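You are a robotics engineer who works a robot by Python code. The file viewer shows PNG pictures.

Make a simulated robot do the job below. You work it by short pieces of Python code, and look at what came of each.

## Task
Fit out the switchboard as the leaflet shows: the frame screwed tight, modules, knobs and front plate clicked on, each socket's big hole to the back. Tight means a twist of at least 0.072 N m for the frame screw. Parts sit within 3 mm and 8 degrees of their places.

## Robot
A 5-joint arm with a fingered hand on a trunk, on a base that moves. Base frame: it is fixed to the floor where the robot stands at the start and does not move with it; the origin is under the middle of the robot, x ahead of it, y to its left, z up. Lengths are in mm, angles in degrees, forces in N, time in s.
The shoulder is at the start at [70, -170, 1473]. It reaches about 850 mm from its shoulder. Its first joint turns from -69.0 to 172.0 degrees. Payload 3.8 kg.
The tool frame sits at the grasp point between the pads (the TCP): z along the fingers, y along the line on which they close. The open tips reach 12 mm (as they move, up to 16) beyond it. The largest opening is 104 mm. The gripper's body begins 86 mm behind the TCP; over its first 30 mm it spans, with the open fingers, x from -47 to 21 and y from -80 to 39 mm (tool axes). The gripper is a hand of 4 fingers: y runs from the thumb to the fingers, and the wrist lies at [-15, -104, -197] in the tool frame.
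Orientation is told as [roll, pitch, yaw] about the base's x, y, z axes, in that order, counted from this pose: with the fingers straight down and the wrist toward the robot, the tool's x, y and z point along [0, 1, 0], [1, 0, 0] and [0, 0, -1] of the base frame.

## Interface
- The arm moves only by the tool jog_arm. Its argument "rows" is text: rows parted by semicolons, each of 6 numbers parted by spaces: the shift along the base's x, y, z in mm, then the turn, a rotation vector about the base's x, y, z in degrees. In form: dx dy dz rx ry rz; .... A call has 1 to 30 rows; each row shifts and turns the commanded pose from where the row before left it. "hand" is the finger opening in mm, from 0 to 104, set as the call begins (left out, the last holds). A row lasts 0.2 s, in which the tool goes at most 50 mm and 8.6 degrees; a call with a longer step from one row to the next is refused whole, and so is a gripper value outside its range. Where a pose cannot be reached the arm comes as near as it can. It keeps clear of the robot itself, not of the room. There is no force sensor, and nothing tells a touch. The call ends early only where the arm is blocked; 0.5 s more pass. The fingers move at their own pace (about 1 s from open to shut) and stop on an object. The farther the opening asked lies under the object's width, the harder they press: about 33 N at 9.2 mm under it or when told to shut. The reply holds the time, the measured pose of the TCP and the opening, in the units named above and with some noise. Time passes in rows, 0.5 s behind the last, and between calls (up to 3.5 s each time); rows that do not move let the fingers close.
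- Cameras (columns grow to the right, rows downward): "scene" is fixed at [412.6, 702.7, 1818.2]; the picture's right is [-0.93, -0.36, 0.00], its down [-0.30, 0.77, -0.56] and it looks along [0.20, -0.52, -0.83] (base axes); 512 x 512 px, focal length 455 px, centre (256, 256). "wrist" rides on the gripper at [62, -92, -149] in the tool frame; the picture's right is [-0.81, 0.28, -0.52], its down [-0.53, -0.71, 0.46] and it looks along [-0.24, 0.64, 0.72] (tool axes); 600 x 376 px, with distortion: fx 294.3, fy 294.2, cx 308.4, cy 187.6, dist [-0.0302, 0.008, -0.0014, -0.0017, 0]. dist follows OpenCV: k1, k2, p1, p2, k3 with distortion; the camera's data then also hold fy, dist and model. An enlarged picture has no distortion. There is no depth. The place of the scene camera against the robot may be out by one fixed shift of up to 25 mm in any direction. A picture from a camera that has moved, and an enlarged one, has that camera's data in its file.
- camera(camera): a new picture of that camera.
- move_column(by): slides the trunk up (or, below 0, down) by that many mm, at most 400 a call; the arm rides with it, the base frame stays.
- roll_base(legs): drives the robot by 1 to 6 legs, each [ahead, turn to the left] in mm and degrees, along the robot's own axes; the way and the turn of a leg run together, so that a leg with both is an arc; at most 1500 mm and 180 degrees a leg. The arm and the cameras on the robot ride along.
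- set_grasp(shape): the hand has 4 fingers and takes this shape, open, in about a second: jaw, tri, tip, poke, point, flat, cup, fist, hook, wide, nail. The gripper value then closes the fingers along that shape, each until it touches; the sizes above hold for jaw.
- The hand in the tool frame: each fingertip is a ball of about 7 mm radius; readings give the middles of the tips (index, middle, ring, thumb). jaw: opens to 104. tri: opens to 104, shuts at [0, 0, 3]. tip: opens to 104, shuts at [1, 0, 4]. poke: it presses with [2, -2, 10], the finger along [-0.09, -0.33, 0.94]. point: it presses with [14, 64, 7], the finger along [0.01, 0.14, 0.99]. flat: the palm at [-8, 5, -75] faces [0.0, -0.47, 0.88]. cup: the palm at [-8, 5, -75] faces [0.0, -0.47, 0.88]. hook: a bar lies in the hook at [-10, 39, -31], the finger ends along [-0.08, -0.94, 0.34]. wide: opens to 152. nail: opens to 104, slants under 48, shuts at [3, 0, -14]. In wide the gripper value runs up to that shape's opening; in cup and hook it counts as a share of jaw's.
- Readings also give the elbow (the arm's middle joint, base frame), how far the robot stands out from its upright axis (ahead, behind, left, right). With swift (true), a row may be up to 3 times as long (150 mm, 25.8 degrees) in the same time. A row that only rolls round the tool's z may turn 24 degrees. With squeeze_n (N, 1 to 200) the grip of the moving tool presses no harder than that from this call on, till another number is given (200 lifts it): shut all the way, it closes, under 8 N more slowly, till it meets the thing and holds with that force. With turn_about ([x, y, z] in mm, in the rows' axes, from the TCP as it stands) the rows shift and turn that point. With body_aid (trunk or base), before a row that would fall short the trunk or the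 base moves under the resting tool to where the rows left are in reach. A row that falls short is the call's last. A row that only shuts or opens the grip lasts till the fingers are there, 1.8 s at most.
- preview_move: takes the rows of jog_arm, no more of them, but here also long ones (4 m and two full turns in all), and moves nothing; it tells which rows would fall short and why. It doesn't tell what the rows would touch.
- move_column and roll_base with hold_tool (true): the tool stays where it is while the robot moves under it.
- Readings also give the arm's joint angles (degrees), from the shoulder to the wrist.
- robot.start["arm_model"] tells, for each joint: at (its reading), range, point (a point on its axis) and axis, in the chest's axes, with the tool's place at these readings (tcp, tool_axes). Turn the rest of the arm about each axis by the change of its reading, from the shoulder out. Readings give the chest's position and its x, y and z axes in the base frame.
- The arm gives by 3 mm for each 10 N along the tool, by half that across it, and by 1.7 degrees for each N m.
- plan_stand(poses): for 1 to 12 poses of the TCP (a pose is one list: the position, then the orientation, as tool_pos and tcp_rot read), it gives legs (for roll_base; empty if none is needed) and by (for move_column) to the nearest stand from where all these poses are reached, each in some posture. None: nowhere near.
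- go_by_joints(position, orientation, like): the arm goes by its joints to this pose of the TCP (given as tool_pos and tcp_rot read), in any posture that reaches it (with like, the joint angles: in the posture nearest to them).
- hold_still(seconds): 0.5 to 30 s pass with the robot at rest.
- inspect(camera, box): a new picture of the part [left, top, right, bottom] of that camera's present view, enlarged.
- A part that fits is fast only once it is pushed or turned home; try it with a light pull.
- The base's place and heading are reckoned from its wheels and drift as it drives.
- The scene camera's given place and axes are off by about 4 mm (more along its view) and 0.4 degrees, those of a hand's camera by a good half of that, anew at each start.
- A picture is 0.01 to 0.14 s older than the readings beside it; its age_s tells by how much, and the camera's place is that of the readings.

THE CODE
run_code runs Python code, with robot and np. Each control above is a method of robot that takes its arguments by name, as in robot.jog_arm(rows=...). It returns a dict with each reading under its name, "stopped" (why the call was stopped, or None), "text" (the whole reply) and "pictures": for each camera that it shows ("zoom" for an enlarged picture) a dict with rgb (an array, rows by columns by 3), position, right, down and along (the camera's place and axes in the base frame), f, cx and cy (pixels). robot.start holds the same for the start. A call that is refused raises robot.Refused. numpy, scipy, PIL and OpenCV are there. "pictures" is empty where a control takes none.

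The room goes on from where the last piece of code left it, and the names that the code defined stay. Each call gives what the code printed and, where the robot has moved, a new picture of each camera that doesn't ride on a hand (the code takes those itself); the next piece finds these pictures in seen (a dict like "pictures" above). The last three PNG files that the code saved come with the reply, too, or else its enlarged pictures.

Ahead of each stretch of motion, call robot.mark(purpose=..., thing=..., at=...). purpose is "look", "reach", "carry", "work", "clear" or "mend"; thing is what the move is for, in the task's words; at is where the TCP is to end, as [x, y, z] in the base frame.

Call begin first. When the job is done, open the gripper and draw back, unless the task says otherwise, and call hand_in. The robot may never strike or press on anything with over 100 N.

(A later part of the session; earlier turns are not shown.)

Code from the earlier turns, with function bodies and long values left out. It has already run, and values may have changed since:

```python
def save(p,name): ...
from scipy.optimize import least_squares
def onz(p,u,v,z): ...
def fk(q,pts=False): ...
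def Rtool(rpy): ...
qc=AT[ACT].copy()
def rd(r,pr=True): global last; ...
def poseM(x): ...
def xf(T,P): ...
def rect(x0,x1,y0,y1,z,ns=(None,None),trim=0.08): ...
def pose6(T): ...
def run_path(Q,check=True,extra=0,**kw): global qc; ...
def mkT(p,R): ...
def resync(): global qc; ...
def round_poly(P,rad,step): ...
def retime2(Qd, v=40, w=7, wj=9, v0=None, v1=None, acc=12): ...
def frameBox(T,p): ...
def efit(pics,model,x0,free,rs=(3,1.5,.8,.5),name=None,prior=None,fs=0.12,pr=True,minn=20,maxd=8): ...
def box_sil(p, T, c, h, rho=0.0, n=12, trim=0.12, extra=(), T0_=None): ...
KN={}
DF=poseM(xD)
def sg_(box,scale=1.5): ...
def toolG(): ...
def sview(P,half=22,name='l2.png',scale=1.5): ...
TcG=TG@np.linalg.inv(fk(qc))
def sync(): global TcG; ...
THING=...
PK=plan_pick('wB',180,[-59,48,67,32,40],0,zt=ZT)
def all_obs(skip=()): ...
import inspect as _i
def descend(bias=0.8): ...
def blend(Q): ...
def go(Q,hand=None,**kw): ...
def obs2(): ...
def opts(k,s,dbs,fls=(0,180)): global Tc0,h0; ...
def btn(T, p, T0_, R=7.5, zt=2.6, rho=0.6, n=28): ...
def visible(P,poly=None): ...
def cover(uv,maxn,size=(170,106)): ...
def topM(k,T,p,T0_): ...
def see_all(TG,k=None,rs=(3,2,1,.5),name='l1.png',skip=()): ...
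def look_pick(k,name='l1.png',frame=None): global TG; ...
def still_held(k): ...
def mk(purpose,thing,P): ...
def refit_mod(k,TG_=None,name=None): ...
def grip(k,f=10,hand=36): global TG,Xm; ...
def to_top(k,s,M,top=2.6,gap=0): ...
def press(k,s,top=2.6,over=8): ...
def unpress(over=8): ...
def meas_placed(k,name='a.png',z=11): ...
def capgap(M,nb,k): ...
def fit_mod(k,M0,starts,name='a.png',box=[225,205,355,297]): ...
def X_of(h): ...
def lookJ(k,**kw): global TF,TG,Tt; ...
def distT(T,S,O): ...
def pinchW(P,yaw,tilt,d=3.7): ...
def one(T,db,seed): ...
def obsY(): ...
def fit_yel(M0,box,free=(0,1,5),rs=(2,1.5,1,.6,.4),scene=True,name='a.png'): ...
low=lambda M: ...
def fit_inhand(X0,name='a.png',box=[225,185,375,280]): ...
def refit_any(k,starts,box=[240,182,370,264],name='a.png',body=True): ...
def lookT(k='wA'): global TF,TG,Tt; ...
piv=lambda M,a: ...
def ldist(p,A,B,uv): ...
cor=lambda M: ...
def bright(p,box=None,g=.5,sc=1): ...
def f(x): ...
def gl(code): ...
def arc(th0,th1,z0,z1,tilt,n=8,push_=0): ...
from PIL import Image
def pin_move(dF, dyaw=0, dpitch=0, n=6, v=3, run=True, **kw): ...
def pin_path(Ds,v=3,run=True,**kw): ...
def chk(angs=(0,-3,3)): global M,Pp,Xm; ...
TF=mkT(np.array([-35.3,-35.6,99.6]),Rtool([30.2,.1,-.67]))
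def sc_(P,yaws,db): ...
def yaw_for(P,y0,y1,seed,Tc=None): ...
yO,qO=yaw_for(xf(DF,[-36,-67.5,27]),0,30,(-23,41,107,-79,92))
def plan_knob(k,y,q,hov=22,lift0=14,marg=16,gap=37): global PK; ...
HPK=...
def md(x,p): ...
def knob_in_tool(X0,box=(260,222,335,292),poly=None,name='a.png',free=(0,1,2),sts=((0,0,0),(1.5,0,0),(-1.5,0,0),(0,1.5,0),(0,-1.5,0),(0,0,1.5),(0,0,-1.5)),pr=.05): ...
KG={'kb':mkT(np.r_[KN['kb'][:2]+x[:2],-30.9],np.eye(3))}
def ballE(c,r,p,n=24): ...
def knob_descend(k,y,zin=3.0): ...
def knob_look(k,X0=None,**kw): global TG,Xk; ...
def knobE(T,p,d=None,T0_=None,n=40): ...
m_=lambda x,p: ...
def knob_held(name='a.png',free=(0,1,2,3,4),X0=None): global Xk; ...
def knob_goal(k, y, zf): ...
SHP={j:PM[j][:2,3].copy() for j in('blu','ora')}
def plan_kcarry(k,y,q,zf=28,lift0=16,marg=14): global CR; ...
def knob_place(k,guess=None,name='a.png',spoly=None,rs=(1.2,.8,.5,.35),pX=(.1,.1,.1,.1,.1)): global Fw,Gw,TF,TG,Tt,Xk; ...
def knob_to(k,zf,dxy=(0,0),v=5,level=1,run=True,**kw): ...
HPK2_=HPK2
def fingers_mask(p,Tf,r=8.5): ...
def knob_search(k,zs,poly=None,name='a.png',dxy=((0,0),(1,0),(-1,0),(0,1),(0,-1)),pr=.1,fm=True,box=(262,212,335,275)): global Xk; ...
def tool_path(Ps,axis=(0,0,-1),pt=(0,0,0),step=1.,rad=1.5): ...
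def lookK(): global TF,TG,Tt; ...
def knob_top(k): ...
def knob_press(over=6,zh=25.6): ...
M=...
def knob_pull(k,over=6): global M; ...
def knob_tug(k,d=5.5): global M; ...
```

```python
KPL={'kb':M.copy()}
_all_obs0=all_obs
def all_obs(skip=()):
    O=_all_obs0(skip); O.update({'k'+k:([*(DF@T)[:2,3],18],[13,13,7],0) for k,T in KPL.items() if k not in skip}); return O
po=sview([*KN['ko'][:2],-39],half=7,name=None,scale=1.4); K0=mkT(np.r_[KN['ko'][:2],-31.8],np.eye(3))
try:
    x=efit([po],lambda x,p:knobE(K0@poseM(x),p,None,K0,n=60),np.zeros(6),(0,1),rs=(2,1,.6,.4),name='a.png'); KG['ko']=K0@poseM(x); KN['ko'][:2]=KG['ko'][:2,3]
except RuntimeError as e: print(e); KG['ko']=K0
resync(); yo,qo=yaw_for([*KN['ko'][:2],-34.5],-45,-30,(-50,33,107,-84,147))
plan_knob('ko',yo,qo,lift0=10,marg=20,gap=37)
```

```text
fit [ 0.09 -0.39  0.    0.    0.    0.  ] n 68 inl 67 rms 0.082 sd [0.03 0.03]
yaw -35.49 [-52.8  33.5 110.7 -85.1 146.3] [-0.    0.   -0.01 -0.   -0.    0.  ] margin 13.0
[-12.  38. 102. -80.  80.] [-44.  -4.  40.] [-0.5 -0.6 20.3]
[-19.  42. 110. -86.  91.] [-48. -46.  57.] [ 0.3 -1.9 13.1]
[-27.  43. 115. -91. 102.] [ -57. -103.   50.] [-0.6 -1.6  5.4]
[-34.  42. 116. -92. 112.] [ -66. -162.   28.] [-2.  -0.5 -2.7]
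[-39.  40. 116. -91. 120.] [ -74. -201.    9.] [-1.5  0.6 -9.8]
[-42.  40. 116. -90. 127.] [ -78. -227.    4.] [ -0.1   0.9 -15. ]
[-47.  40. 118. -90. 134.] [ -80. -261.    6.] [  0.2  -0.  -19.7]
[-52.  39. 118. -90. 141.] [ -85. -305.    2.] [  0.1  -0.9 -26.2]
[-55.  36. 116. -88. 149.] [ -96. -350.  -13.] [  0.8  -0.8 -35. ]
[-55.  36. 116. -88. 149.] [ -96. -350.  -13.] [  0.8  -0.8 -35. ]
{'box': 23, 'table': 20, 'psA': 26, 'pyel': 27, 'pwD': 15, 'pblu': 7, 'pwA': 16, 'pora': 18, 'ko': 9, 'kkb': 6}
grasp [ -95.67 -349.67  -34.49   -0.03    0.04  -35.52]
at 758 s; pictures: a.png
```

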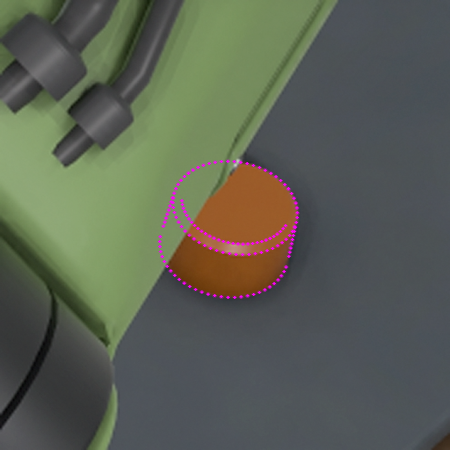

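```python
mk('reach',THING['ko'],PK['Tp'][:3,3])
Qr=retime2(blend(np.vstack([PK['Qa'],PK['Qb'][1:]])),v=34,w=8,v0=6,v1=7); run_path(np.vstack([[Qr[0]],Qr]),hand=37,squeeze_n=10)
TG=toolG(); sync(); HPK2=HPK2_
sts=[(a,b,c) for a in(-3,0,3) for b in(-3,0,3) for c in(0,)]
knob_look('ko',sts=sts)
```

```text
t 762.5 tcp [465.8, -197.5, 841.8] [0.7, -0.9, -49.0] gap 36.8 q [-55.2  35.6 115.8 -88.6 148.5] base [59.0, -124.4, 74.6] chest [61.0, -121.7, 1394.3]  
   cmd [ 465.5  -199.5   841.32    0.86   -0.82  -48.93] dq [ 0.24 -0.12  0.14 -0.55 -0.22]
knob 83 in tool [-2.22 -0.61 19.29] axis [ 0.01  0.02 -1.  ] sd [0.07 0.14 0.24]
[ -93.65 -348.7   -12.48    0.73   -0.92  -35.11] [[7.8, 25.0, 3.8], [-9.6, 25.5, 4.5], [-24.5, -6.8, -55.9], [0.5, -26.8, 2.8]]
at 762 s; pictures: scene, a.png
```

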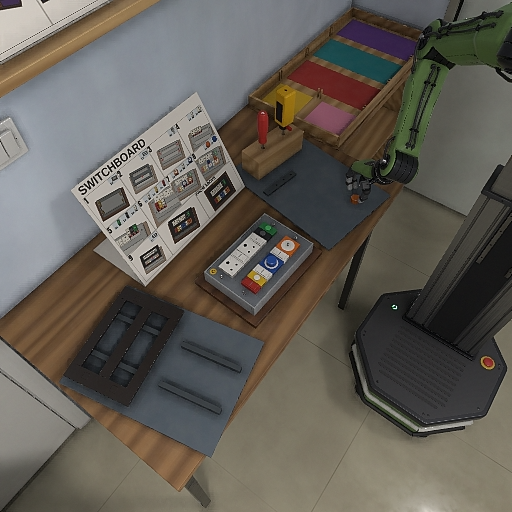

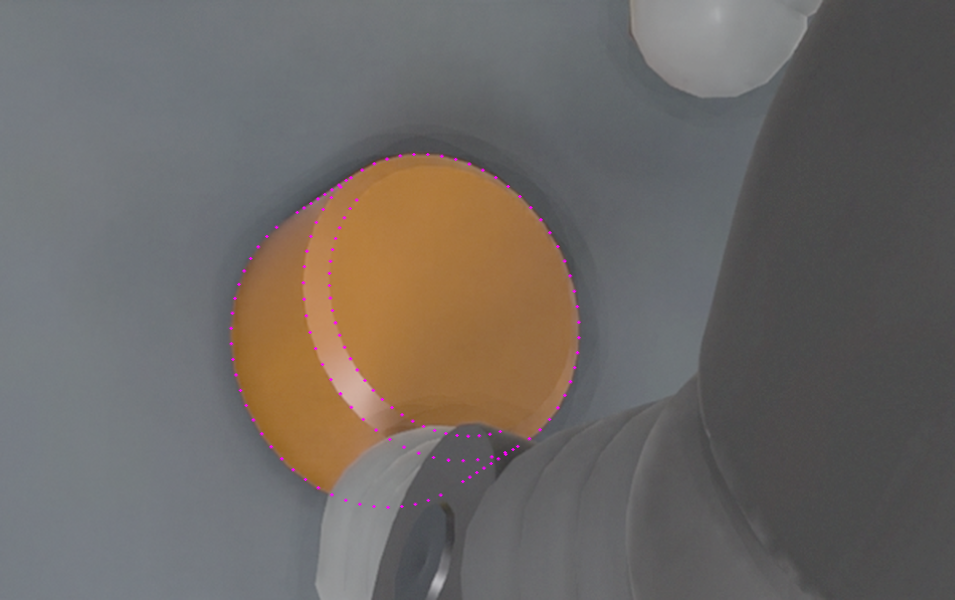

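```python
def knob_descend(k,y,zin=2.0):
    PK['Tp']=mkT(KG[k][:3,3]+[0,0,-zin],Rtool([0,0,y]))@mkT(np.array([0.3,.4,0]),np.eye(3)); descend(0)
knob_descend('ko',yo); knob_look('ko')
```

```text
end [ -94.48 -350.12  -33.77   -0.14    0.14  -35.58]
t 763.6 tcp [464.0, -200.8, 821.0] [0.1, 0.2, -49.4] gap 36.8 q [-53.2  33.5 111.2 -85.  146.6] base [59.0, -124.4, 74.6] chest [61.0, -121.7, 1394.3]  
   cmd [ 463.95 -199.82  820.63   -0.15    0.07  -49.46] dq [-0.31  0.11  0.    0.54  0.4 ]
knob 106 in tool [ 0.35 -1.51 -2.48] axis [-0. -0. -1.] sd [0.05 0.13 0.19]
[ -94.01 -351.3   -34.28   -0.14    0.14  -35.58] [[7.8, 25.0, 3.8], [-9.6, 25.5, 4.5], [-24.5, -6.8, -55.9], [0.5, -26.8, 2.8]]
at 764 s; pictures: scene, a.png
```

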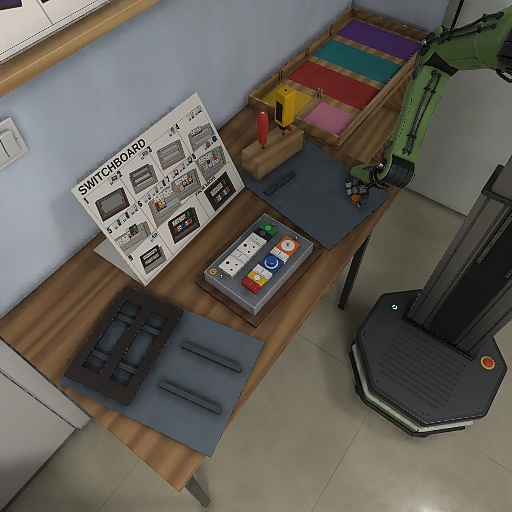

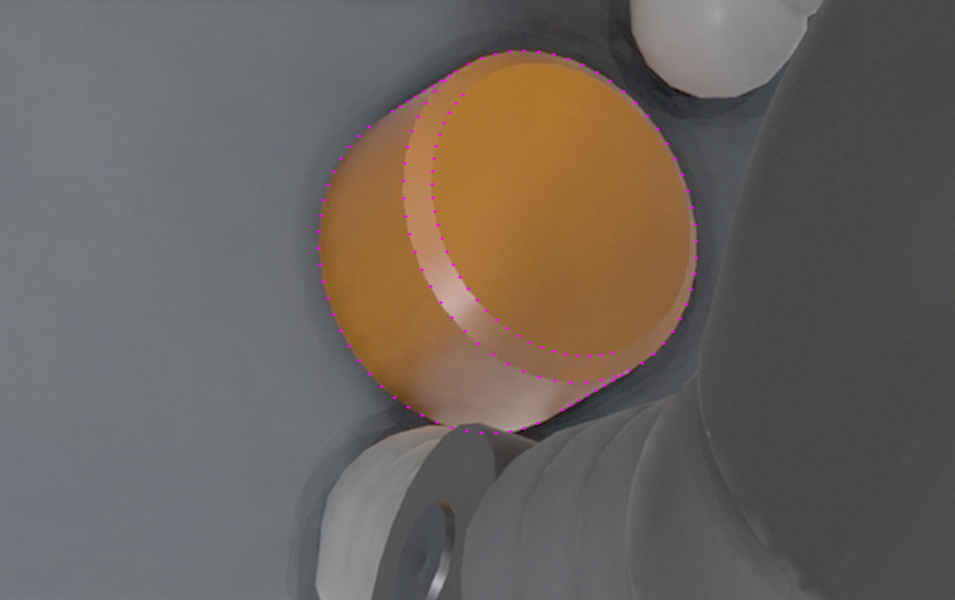

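```python
r=rd(robot.jog_arm(rows='0 0 0 0 0 0',hand=14,squeeze_n=6)); print(last['fingertips'])
knob_held(); plan_kcarry('ko',yO,qO,marg=22,lift0=20)
```

```text
t 765.1 tcp [464.1, -200.7, 821.2] [0.1, 0.1, -49.4] gap 20.5 q [-53.2  33.5 111.2 -85.  146.6] base [59.0, -124.4, 74.6] chest [61.0, -121.7, 1394.3]  
[[9.0, 18.3, 4.2], [-8.5, 17.3, 3.9], [-25.0, -6.7, -59.5], [0.0, -17.2, 2.7]]
knob 77 in tool [ 0.32  1.51 -2.44] axis [-0.01 -0.   -1.  ] sd [0.1  0.21 0.32 0.18 0.25]
  foot in tool [ 0.43  1.53 11.56]
[-56.  36. 116. -87. 149.] [ -94. -351.  -14.] [  0.6  -0.6 -35.1]
[-53.  38. 118. -89. 142.] [ -87. -311.   -4.] [  0.1   0.  -27.1]
[-49.  40. 118. -89. 135.] [ -81. -268.    4.] [  0.1   0.5 -19.8]
[-45.  41. 118. -89. 128.] [ -74. -231.    8.] [  0.1   0.8 -13.6]
[-41.  42. 117. -88. 121.] [ -69. -199.   12.] [-0.1  0.9 -8. ]
[-37.  43. 117. -88. 114.] [ -63. -163.   25.] [ 0.   0.2 -1.3]
[-33.  45. 118. -88. 107.] [ -57. -121.   47.] [ 0.6 -1.4  6. ]
[-28.  45. 116. -86. 101.] [-51. -89.  56.] [ 0.6 -2.2 11.3]
[-24.  43. 111. -83.  94.] [-49. -71.  39.] [-0.1 -1.  14.3]
[-24.  43. 111. -83.  94.] [-49. -71.  39.] [-0.1 -1.  14.3]
{'box': 21, 'table': 18, 'pblu': 28, 'pwA': 16, 'pora': 6}
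at 765 s; pictures: scene, a.png
```

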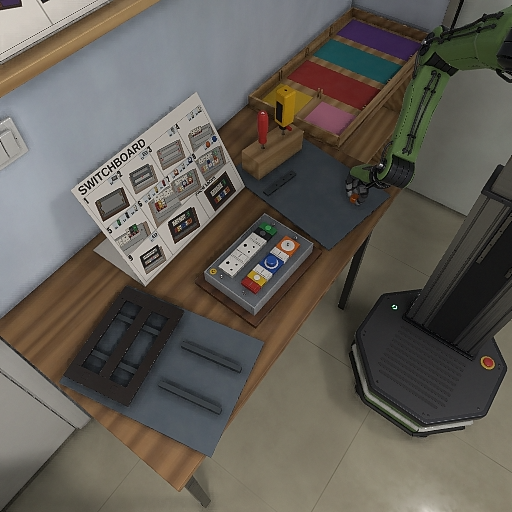

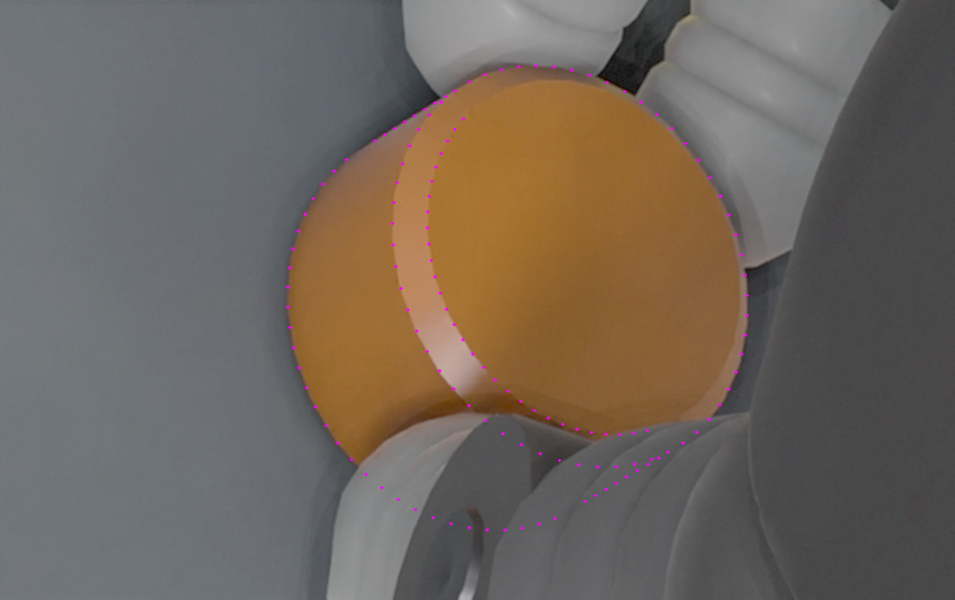

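```python
mk('carry','orange knob to the orange dimmer',knob_goal('ko',yO,12)[:3,3])
go(np.vstack([CR['Qa'],CR['Q'][1:]]),v=24,w=6,v0=7,v1=6)
knob_held(name='b.png'); print(last['fingertips']); M=knob_place('ko')
```

```text
t 769.5 tcp [578.0, 60.8, 897.0] [0.3, -1.3, 0.2] gap 20.2 q [-24.4  42.8 111.2 -82.6  94.5] base [59.0, -124.4, 74.6] chest [61.0, -121.6, 1394.3]  
   cmd [575.4   59.99 895.54   0.2   -1.09   0.36] dq [ 0.04  0.26  0.02 -0.09  0.35]
knob 77 in tool [ 0.21  1.39 -2.  ] axis [ 0.   -0.01 -1.  ] sd [0.1  0.21 0.33 0.19 0.26]
  foot in tool [ 0.21  1.5  12.  ]
[[9.0, 18.3, 4.2], [-8.5, 17.3, 3.9], [-24.4, -3.9, -65.9], [0.0, -17.2, 2.7]]
frame fit [ 2.66  0.04 -1.96 -0.18 -0.13 -0.04] inl [621, 621, 611]
joint [ 0.07  0.12 -0.25  0.02 -0.06 -0.03  0.04 -0.08 -0.16 -0.01  0.04] n 545 sd [0.07 0.03 0.1  0.02 0.02 0.02 0.04 0.08 0.13 0.16 0.18]
TF [-38.99 -67.54  42.53   0.26  -1.24  17.17] in tool [ 0.16  1.47 -1.84] 
knob top [-37.67 -66.97  44.4 ] axis [-0.03 -0.01  1.  ] foot [-37.3  -66.8   30.41] shaft [-36.59 -67.55]
at 770 s; pictures: scene, b.png, a.png
```

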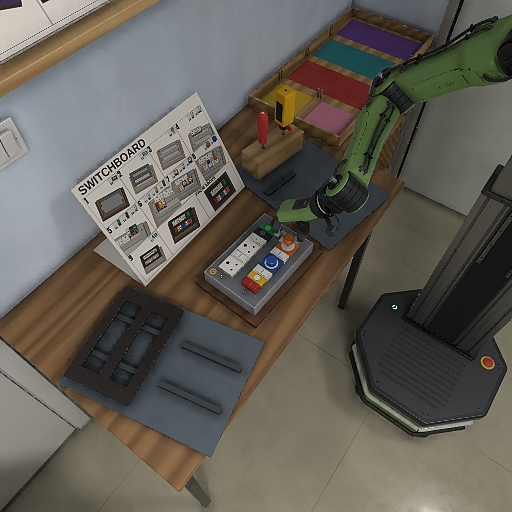

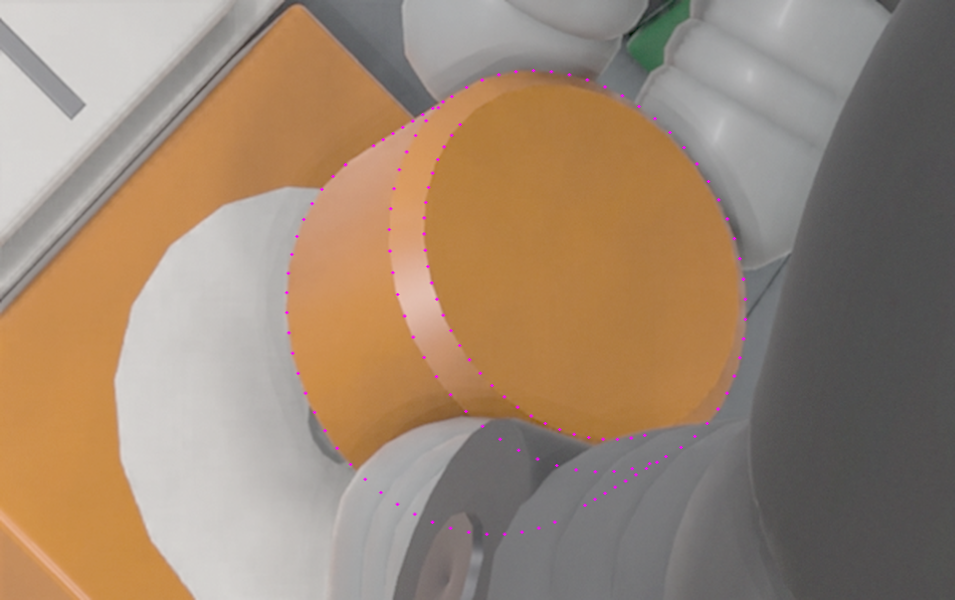

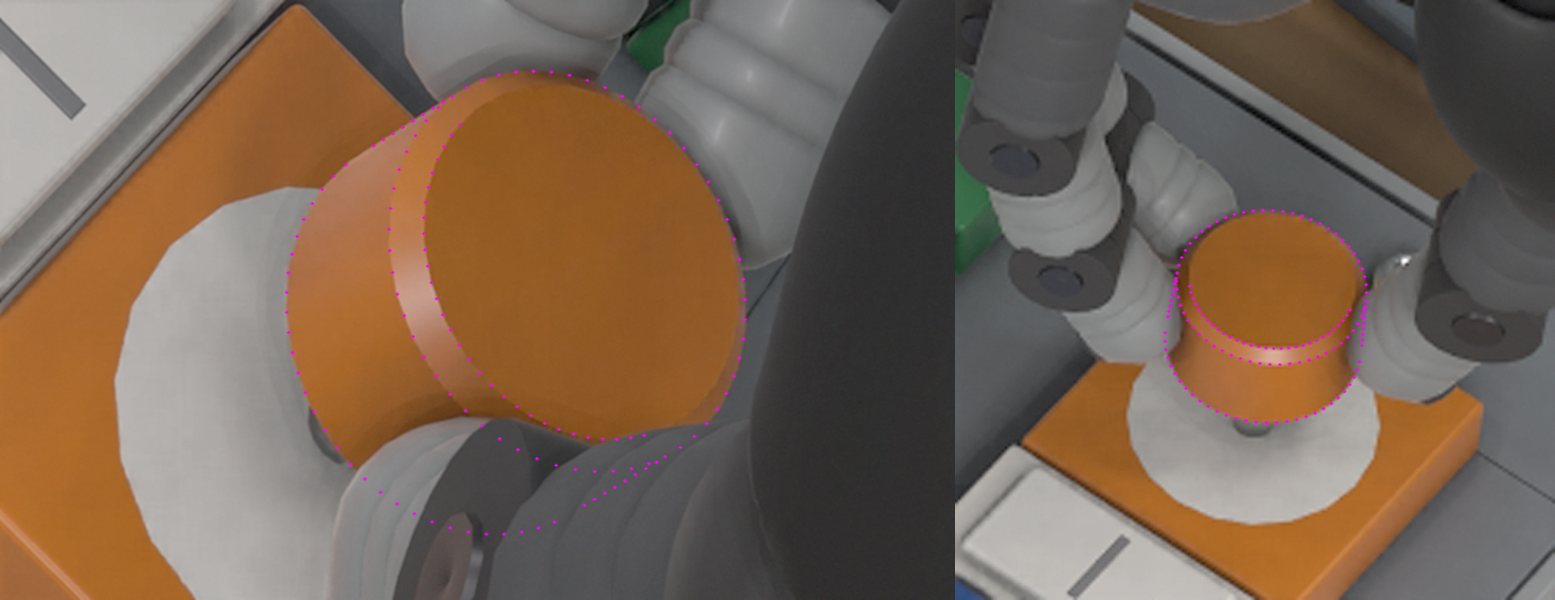

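```python
knob_to('ko',22.3,dxy=(.25,-.2),level=.6); M=knob_place('ko')
```

```text
end tool [-37.91 -68.21  34.45   0.22  -0.23   9.31] [-21.  40. 108. -87.  98.]
t 771.8 tcp [577.7, 59.3, 887.6] [0.1, -0.1, -7.7] gap 20.2 q [-20.7  39.8 108.2 -87.2  97.1] base [59.0, -124.4, 74.6] chest [61.1, -121.7, 1394.3]  
   cmd [578.13  59.35 888.86   0.31  -0.31  -7.72] dq [ 0.3  -0.32 -0.23 -0.1  -0.43]
frame fit [-0.08  0.04 -0.61 -0.   -0.19  0.11] inl [503, 494, 493]
joint [ 0.4  -0.06 -0.7   0.06 -0.22  0.08 -0.01  0.01  0.03  0.04 -0.  ] n 702 sd [0.07 0.03 0.1  0.02 0.03 0.02 0.04 0.1  0.16 0.16 0.2 ]
TF [-38.48 -67.83  33.22   0.09  -0.05   9.3 ] in tool [ 0.16  1.46 -1.87] 
knob top [-37.07 -67.44  35.08] axis [-0.01 -0.    1.  ] foot [-36.97 -67.4   21.08] shaft [-36.59 -67.55]
at 772 s; pictures: scene, a.png
```

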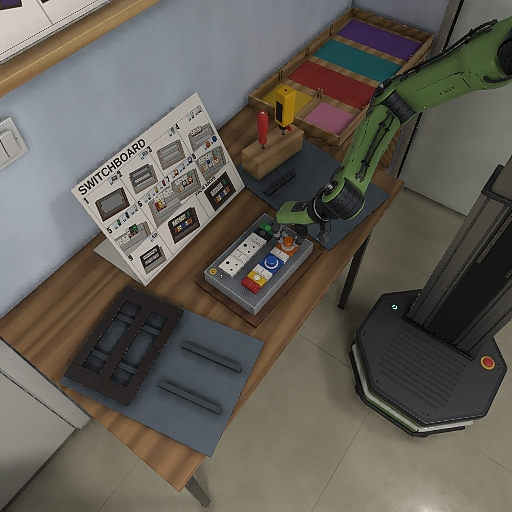

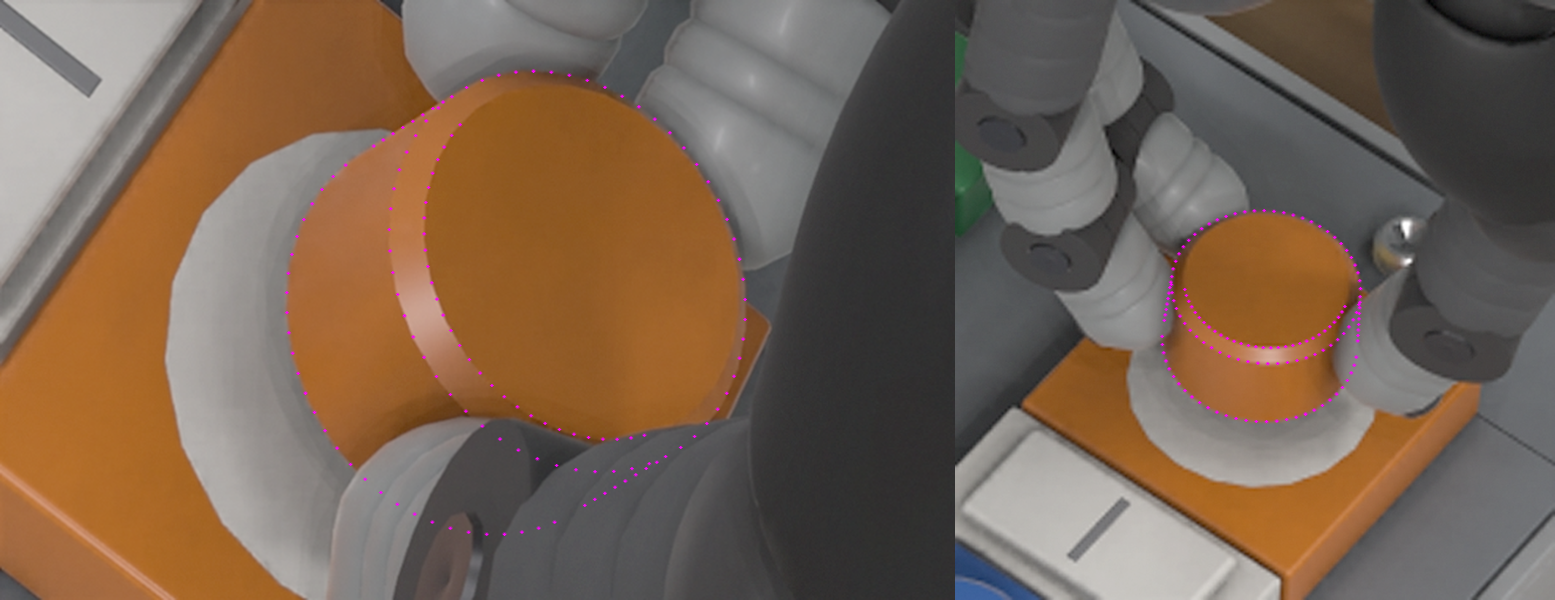

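```python
knob_to('ko',13.5,dxy=(.25,-.2),v=3,level=0); lookK(); M=knob_search('ko',(27.5,29,31,33),dxy=((0,0),(.6,0)))
```

```text
end tool [-37.78 -68.38  25.63   0.03  -0.06  17.46] [-24.  41. 108. -80.  93.]
t 772.9 tcp [578.7, 58.6, 880.1] [0.0, -0.1, 0.5] gap 18.1 q [-23.7  41.2 108.1 -79.9  92.9] base [59.0, -124.4, 74.6] chest [61.2, -121.7, 1394.3]  
   cmd [577.72  59.41 880.05   0.05  -0.1    0.46] dq [-0.08  0.08  0.17 -0.03  0.08]
frame fit [-0.17  0.37  0.53  0.08  0.14  0.03] inl [572, 567, 566]
TF [-37.9  -68.68  25.76  -0.04  -0.2   17.48] [[8.0, 16.4, 3.3], [-8.9, 15.4, 3.3], [-24.4, -3.9, -65.9], [0.9, -16.1, 2.5]]
112 [-37.3  -67.77  28.11] axis [-0.04 -0.01  1.  ] foot [-36.71 -67.62  14.12]
112 [-37.32 -67.78  28.11] axis [-0.04 -0.01  1.  ] foot [-36.73 -67.64  14.12]
111 [-37.31 -67.76  28.12] axis [-0.04 -0.01  1.  ] foot [-36.74 -67.63  14.13]
in tool [ 0.69  0.85 -2.34]
at 773 s; pictures: scene, a.png
```

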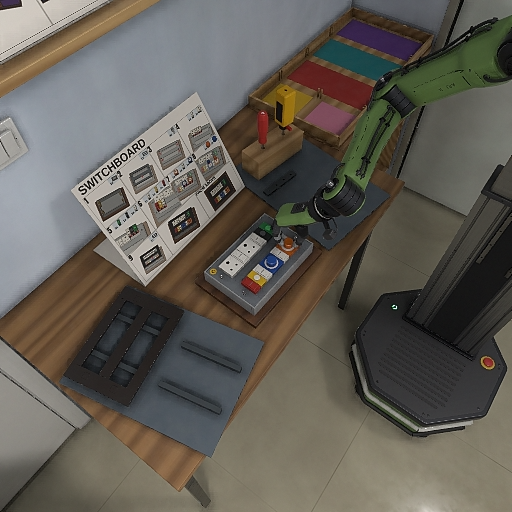

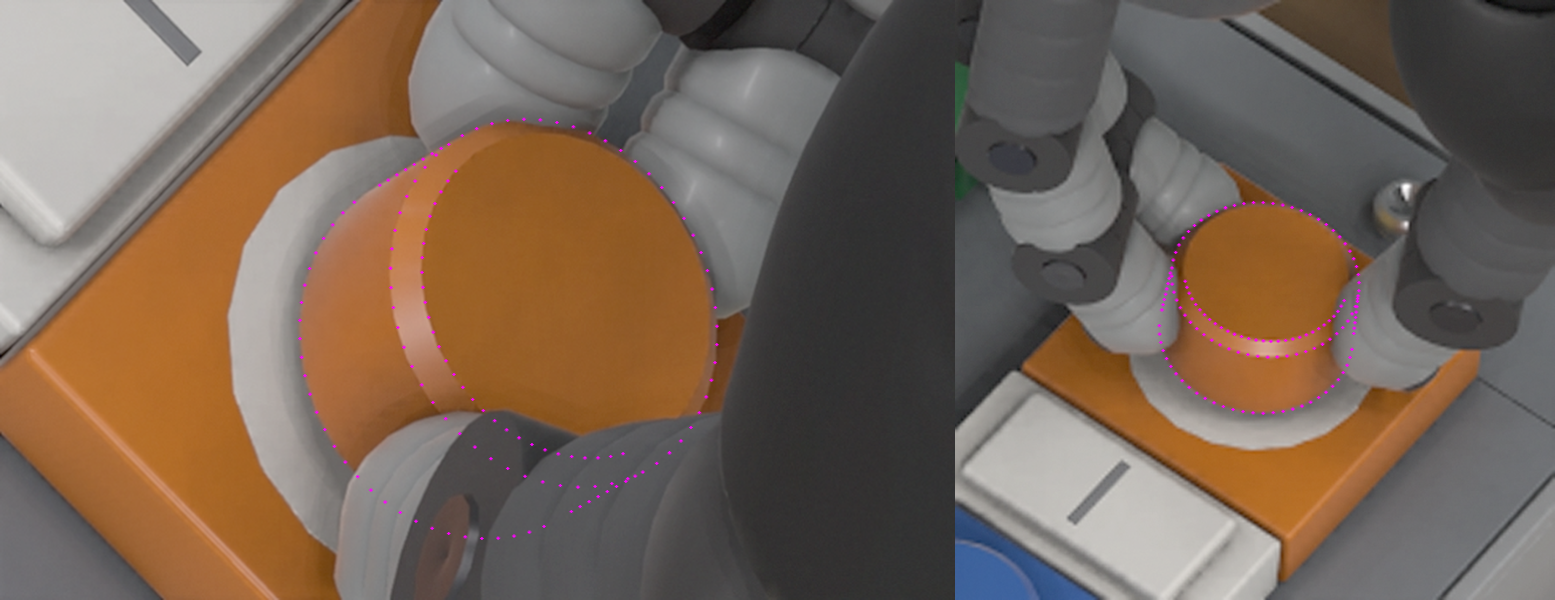

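```python
mk('work',THING['ko'],xf(DF,[*SHP['ora'],30]))
C=SHP['ora']+[.3,-.2]; Qd=tool_path([[*C,41]],pt=(0,.3,0)); Qr=retime2(Qd,v=7,w=3,v0=4,v1=4); run_path(np.vstack([[Qr[0]]*2,Qr]),hand=32,squeeze_n=10); rd(robot.jog_arm(rows='0 0 0 0 0 0',hand=0)); lookK()
PP=[(365,122),(600,112),(600,376),(292,376),(292,262),(289,240),(289,190)]
M=knob_search('ko',(25.2,26.2,28),poly=PP,dxy=((0,0),(.6,0)),box=(255,225,330,290))
print('tips',xf(TF,np.array(last['fingertips'])[[0,1,3]]).round(1)-M[:3,3].round(1))
```

```text
end tool [-36.6  -67.7   40.99   0.01  -0.48  -7.24] [ -14.   37.  106. -100.  106.]
t 776.6 tcp [578.5, 59.5, 895.3] [0.2, -0.2, -24.0] gap 31.6 q [-14.7  37.  105.9 -99.2 105.8] base [59.0, -124.4, 74.6] chest [61.0, -121.7, 1394.3]  
   cmd [578.97  60.03 896.05   0.12  -0.36 -24.21] dq [-0.33 -0.11  0.1   0.4  -0.  ]
t 778.3 tcp [578.9, 59.6, 895.5] [0.1, -0.3, -23.9] gap 0.0 q [-14.6  37.1 105.9 -99.2 105.7] base [59.0, -124.4, 74.6] chest [61.0, -121.6, 1394.3]  
frame fit [-0.13 -0.01 -0.26 -0.05 -0.4  -0.01] inl [469, 465, 458, 450, 446, 443, 439, 437, 278]
TF [-36.84 -67.87  40.45   0.1    0.04  -6.86] [[9.3, 3.7, 3.8], [-9.1, 3.6, 3.1], [-24.5, -7.0, -56.3], [0.4, -5.6, 2.4]]
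124 [-36.51 -67.55  26.27] axis [0. 0. 1.] foot [-36.55 -67.57  12.27]
122 [-36.51 -67.55  26.27] axis [0. 0. 1.] foot [-36.56 -67.57  12.27]
121 [-36.51 -67.54  26.29] axis [0.01 0.   1.  ] foot [-36.58 -67.56  12.29]
in tool [ 0.33  0.3  14.18]
tips [[ 4.4  8.4 10.4]
 [ 2.1 -9.8 11. ]
 [-5.9  0.7 11.8]]
at 778 s; pictures: scene, a.png
```

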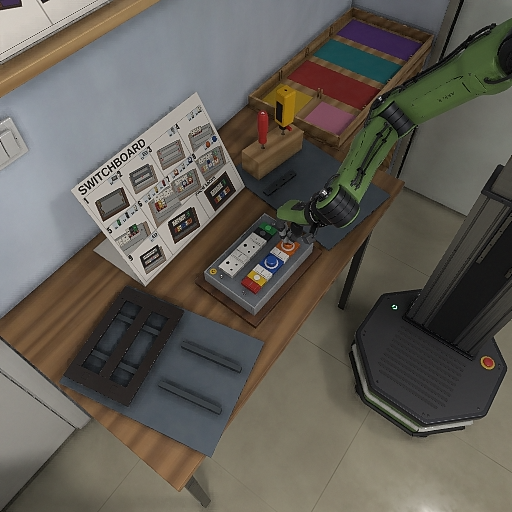

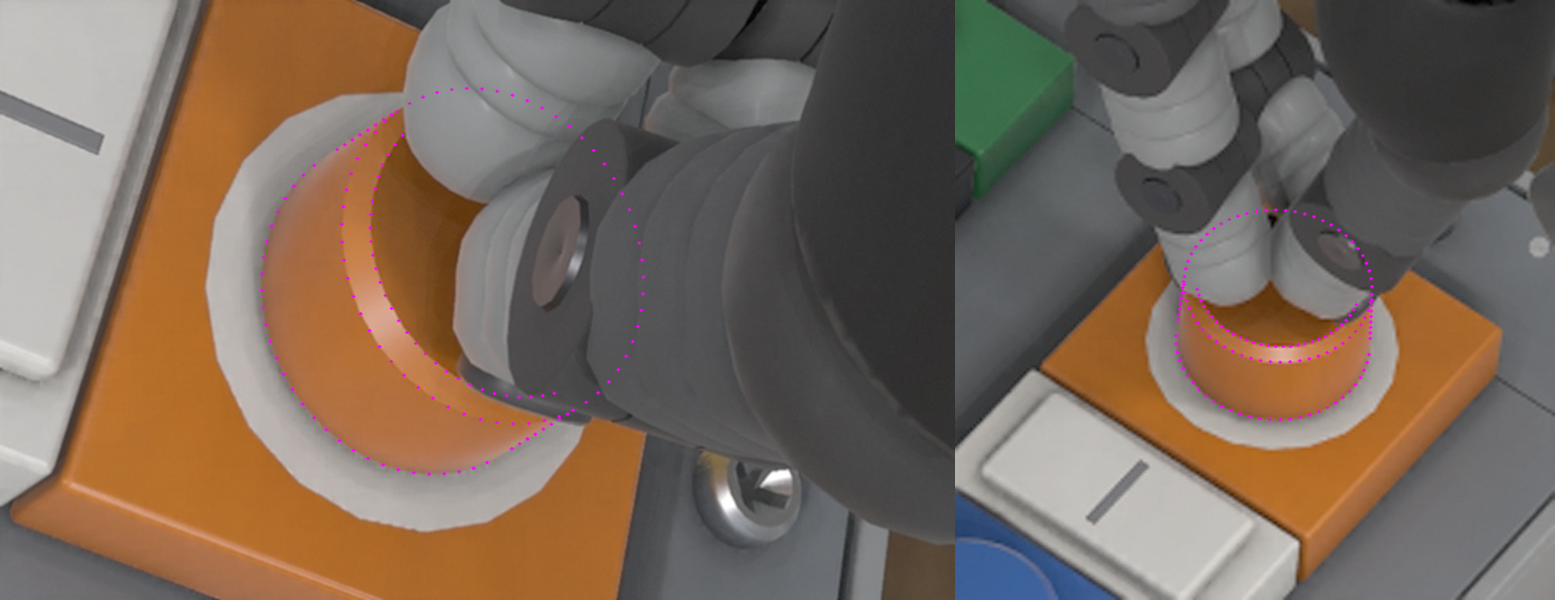

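```python
def tool_path(Ps,axis=(0,0,-1),pt=(0,0,0),step=1.,rad=1.5):
    sync(); Fi=np.linalg.inv(DF); A=Fi@TcG@fk(qc); pt=np.array(pt,float); D=round_poly([xf(A,pt)]+[np.array(P,float) for P in Ps],rad,step); a0=A[:3,2].copy(); a1=a0 if axis is None else np.array(axis,float); Q=[qc.copy()]; y0=np.arctan2(A[1,1],A[0,1])
    for i,P in enumerate(D[1:]):
        a=a0+(a1-a0)*(i+1)/(len(D)-1)
        def f(q): T=Fi@TcG@fk(q); return np.r_[10*(xf(T,pt)-P),30*(T[:2,2]-a[:2]),30*np.sin(np.arctan2(T[1,1],T[0,1])-y0)]
        Q.append(least_squares(f,Q[-1]).x)
    print('end tool',pose6(Fi@TcG@fk(Q[-1])),Q[-1].round(0)); return np.array(Q)
knob_press(zh=25.2); M=knob_search('ko',(25,25.6,26.2),poly=PP,dxy=((0,0),(.6,0)),box=(255,225,330,290))
```

```text
[ 0.3  0.1 -1. ] [  1.2   -1.7  -11.22]
end tool [-35.64 -69.57  29.24   0.08   0.63  -6.86] [-15.  37. 104. -97. 106.]
t 779.4 tcp [578.9, 58.5, 891.0] [0.5, 0.0, -23.8] gap 0.0 q [-14.6  36.8 104.8 -98.  105.7] base [59.0, -124.4, 74.6] chest [61.1, -122.4, 1394.7]  
   cmd [579.69  57.6  885.1    0.25   0.3  -23.84] dq [ 0.19  0.27  0.8  -1.   -0.04]
frame fit [ 0.66 -0.19 -1.95 -0.08  0.05 -0.01] inl [408, 407, 402, 397, 390, 388, 370, 366, 254]
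TF [-36.59 -67.93  36.53   0.22   0.31  -6.87] [[7.5, 2.7, 3.9], [-9.5, 1.8, 4.0], [-25.5, -4.7, -65.2], [0.1, -3.6, 2.1]]
124 [-36.42 -67.59  25.29] axis [0. 0. 1.] foot [-36.45 -67.64  11.29]
121 [-36.4  -67.61  25.24] axis [0. 0. 1.] foot [-36.42 -67.65  11.24]
118 [-36.38 -67.62  25.21] axis [0. 0. 1.] foot [-36.43 -67.66  11.21]
in tool [ 0.31  0.19 11.24]
at 779 s; pictures: scene, a.png
```

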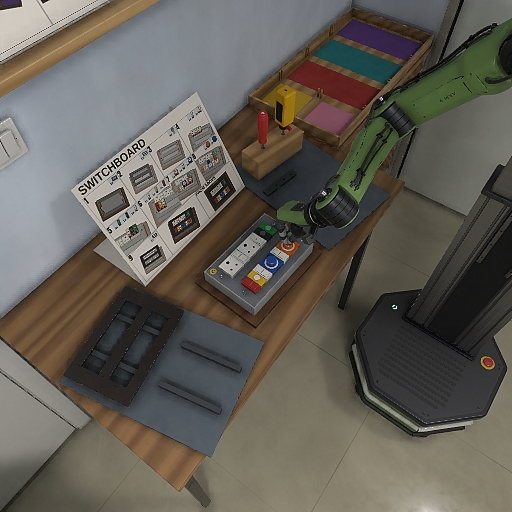

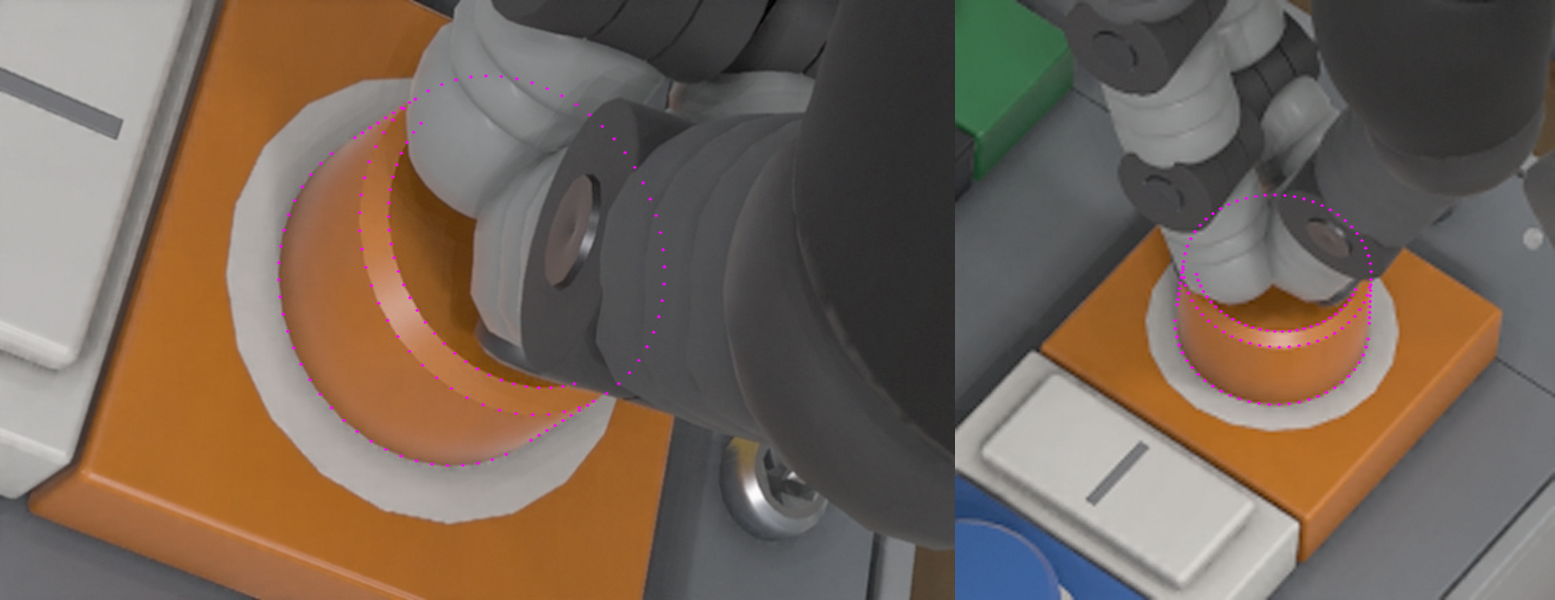

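```python
knob_pull('ko'); knob_tug('ko')
```

```text
end tool [-37.49 -66.13  45.03   0.23  -0.12  -6.87] [ -14.   37.  106. -100.  106.]
t 780.3 tcp [579.4, 60.1, 892.3] [0.2, -0.1, -24.3] gap 0.0 q [-14.4  36.9 105.4 -99.1 105.9] base [59.0, -124.4, 74.6] chest [61.3, -121.4, 1395.3]  
   cmd [578.98  61.95 898.78   0.24  -0.36 -23.85] dq [-0.08 -0.3  -0.74  0.57  0.32]
frame fit [-1.05 -0.38  2.61 -0.16 -0.1  -0.16] inl [502, 500, 498, 497, 497, 494, 486, 486, 284]
TF [-36.16 -67.46  37.82   0.32   0.23  -7.13] [[7.5, 2.7, 3.9], [-9.5, 1.8, 4.0], [-25.4, -3.7, -66.2], [0.1, -3.6, 2.1]]
end tool [-35.92 -67.65  24.78  -0.03   1.09  -7.13] [-14.  36. 103. -97. 105.]
t 783.0 tcp [579.9, 58.2, 880.3] [-0.3, 0.7, -24.3] gap 34.2 q [-14.1  35.9 102.8 -96.9 105.2] base [59.0, -124.4, 74.6] chest [61.1, -121.3, 1395.5]  
   cmd [578.88  60.02 881.42  -0.16   0.72 -24.28] dq [-0.06 -0.07 -0.08  0.01 -0.19]
frame fit [-0.33 -0.45 -1.1  -0.03  0.05 -0.01] inl [491, 490, 489]
TF [-35.88 -68.23  24.98  -0.23   1.08  -7.03] [[7.9, 24.2, 4.4], [-9.7, 24.0, 4.1], [-25.5, -6.8, -54.7], [-0.5, -24.9, 3.3]]
131 [-35.82 -67.82  24.92] axis [ 0. -0.  1.] foot [-35.88 -67.79  10.92]
127 [-35.82 -67.82  24.94] axis [ 0.01 -0.    1.  ] foot [-35.89 -67.79  10.94]
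in tool [0.41 0.01 0.06]
t 784.3 tcp [580.1, 58.1, 880.2] [-0.3, 0.7, -24.3] gap 21.2 q [-14.1  36.  102.8 -96.8 105.3] base [59.0, -124.4, 74.6] chest [60.9, -121.3, 1395.5]  
[[9.5, 17.3, 4.3], [-9.1, 16.2, 3.2], [-25.2, -7.2, -58.9], [0.2, -19.2, 2.7]]
end tool [-35.88 -68.23  30.48  -0.22   0.71  -7.03] [-14.  36. 104. -98. 105.]
t 785.2 tcp [579.1, 59.2, 884.8] [-0.4, 0.5, -24.2] gap 20.5 q [-14.2  36.3 103.7 -97.8 105.4] base [59.0, -124.4, 74.6] chest [60.9, -121.3, 1395.5]  
   cmd [579.02  59.53 886.55  -0.23   0.3  -24.19] dq [-0.02 -0.07 -0.11  0.03  0.01]
frame fit [-0.01 -0.36 -0.29 -0.12  0.03 -0.07] inl [490, 486, 485]
TF [-36.09 -68.48  29.95  -0.18   0.74  -7.03] [[8.2, 16.4, 4.5], [-8.6, 14.9, 2.7], [-25.2, -6.1, -60.1], [-0.4, -17.1, 2.6]]
96 [-35.91 -67.81  25.05] axis [ 0. -0.  1.] foot [-35.96 -67.77  11.05]
95 [-35.88 -67.83  25.  ] axis [ 0. -0.  1.] foot [-35.94 -67.77  11.  ]
75 [-37.19 -67.21  30.  ] axis [-0.01 -0.01  1.  ] foot [-37.06 -67.01  16.  ]
in tool [0.7  0.16 4.9 ]
at 785 s; pictures: scene, b.png, a.png
```

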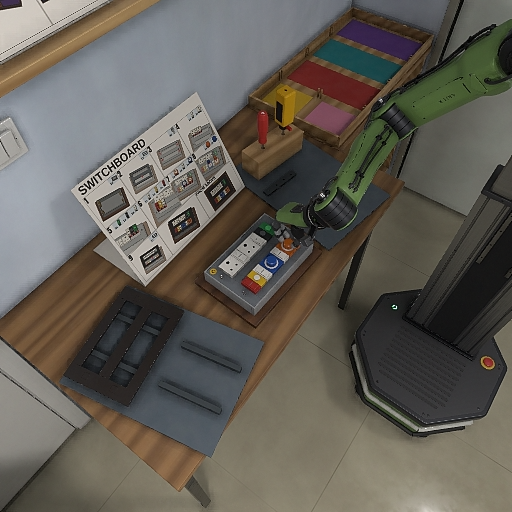

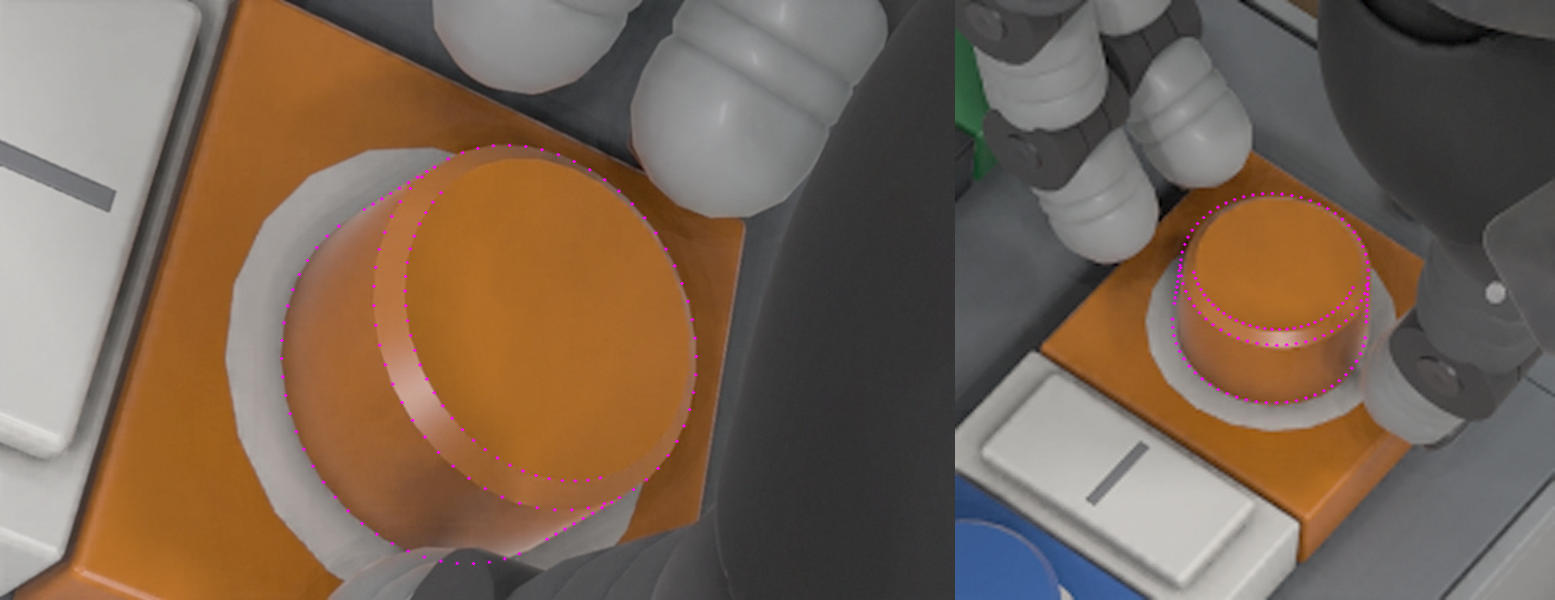

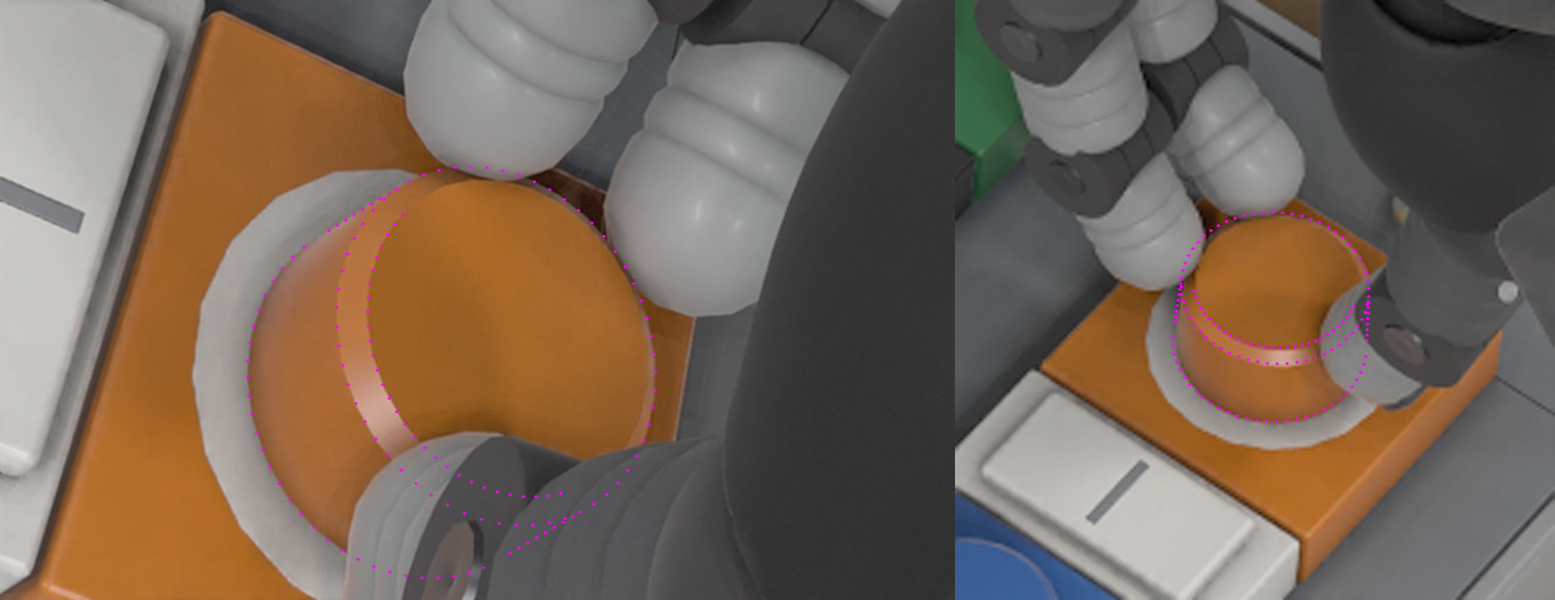

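```python
KPL['ko']=M.copy()
pP=sg_([55,280,195,420],2.4); save(bright(pP,3) if False else pP,'z1.png')
def gam(p,g=.5,name='z.png'):
    a=(255*(p['rgb']/255.)**g).astype(np.uint8); Image.fromarray(a).save(name)
gam(pP,.5,'z1.png')
p2=sg_([60,350,130,420],2); gam(p2,.5,'z2.png')
p3=sg_([110,280,190,360],2); gam(p3,.5,'z3.png')
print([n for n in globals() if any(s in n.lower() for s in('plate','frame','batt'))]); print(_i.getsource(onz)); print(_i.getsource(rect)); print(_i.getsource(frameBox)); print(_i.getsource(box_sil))
```

```text
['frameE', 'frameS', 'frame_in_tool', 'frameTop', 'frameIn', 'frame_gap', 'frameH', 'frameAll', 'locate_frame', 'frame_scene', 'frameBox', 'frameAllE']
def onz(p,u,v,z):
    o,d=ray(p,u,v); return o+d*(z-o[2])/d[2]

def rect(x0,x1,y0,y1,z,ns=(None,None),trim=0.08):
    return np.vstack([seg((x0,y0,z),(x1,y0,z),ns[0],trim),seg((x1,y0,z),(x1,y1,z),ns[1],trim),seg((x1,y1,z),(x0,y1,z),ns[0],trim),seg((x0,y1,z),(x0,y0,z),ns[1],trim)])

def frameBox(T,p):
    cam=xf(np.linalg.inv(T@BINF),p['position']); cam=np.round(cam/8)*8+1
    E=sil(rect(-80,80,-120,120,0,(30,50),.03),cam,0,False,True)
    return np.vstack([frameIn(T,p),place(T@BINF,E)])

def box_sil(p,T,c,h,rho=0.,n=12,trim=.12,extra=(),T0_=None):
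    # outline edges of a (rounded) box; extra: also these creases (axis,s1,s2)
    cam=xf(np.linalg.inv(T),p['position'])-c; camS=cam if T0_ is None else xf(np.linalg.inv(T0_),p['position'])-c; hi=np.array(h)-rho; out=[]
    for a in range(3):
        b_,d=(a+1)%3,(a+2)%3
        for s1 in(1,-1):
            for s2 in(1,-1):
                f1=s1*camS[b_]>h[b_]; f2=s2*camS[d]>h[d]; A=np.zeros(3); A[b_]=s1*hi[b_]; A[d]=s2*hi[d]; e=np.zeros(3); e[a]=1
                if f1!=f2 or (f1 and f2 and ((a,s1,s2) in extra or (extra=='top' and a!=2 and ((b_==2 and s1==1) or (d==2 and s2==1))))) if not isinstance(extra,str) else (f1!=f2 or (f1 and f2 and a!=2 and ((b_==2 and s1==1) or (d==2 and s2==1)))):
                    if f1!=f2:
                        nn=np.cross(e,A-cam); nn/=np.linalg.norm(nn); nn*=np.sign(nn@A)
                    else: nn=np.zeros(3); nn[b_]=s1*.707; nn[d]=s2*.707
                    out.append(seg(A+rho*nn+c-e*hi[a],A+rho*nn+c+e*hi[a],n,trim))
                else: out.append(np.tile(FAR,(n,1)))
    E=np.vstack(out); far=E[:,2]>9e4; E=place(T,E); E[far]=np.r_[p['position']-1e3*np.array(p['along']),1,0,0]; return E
at 785 s; pictures: z1.png, z2.png, z3.png
```

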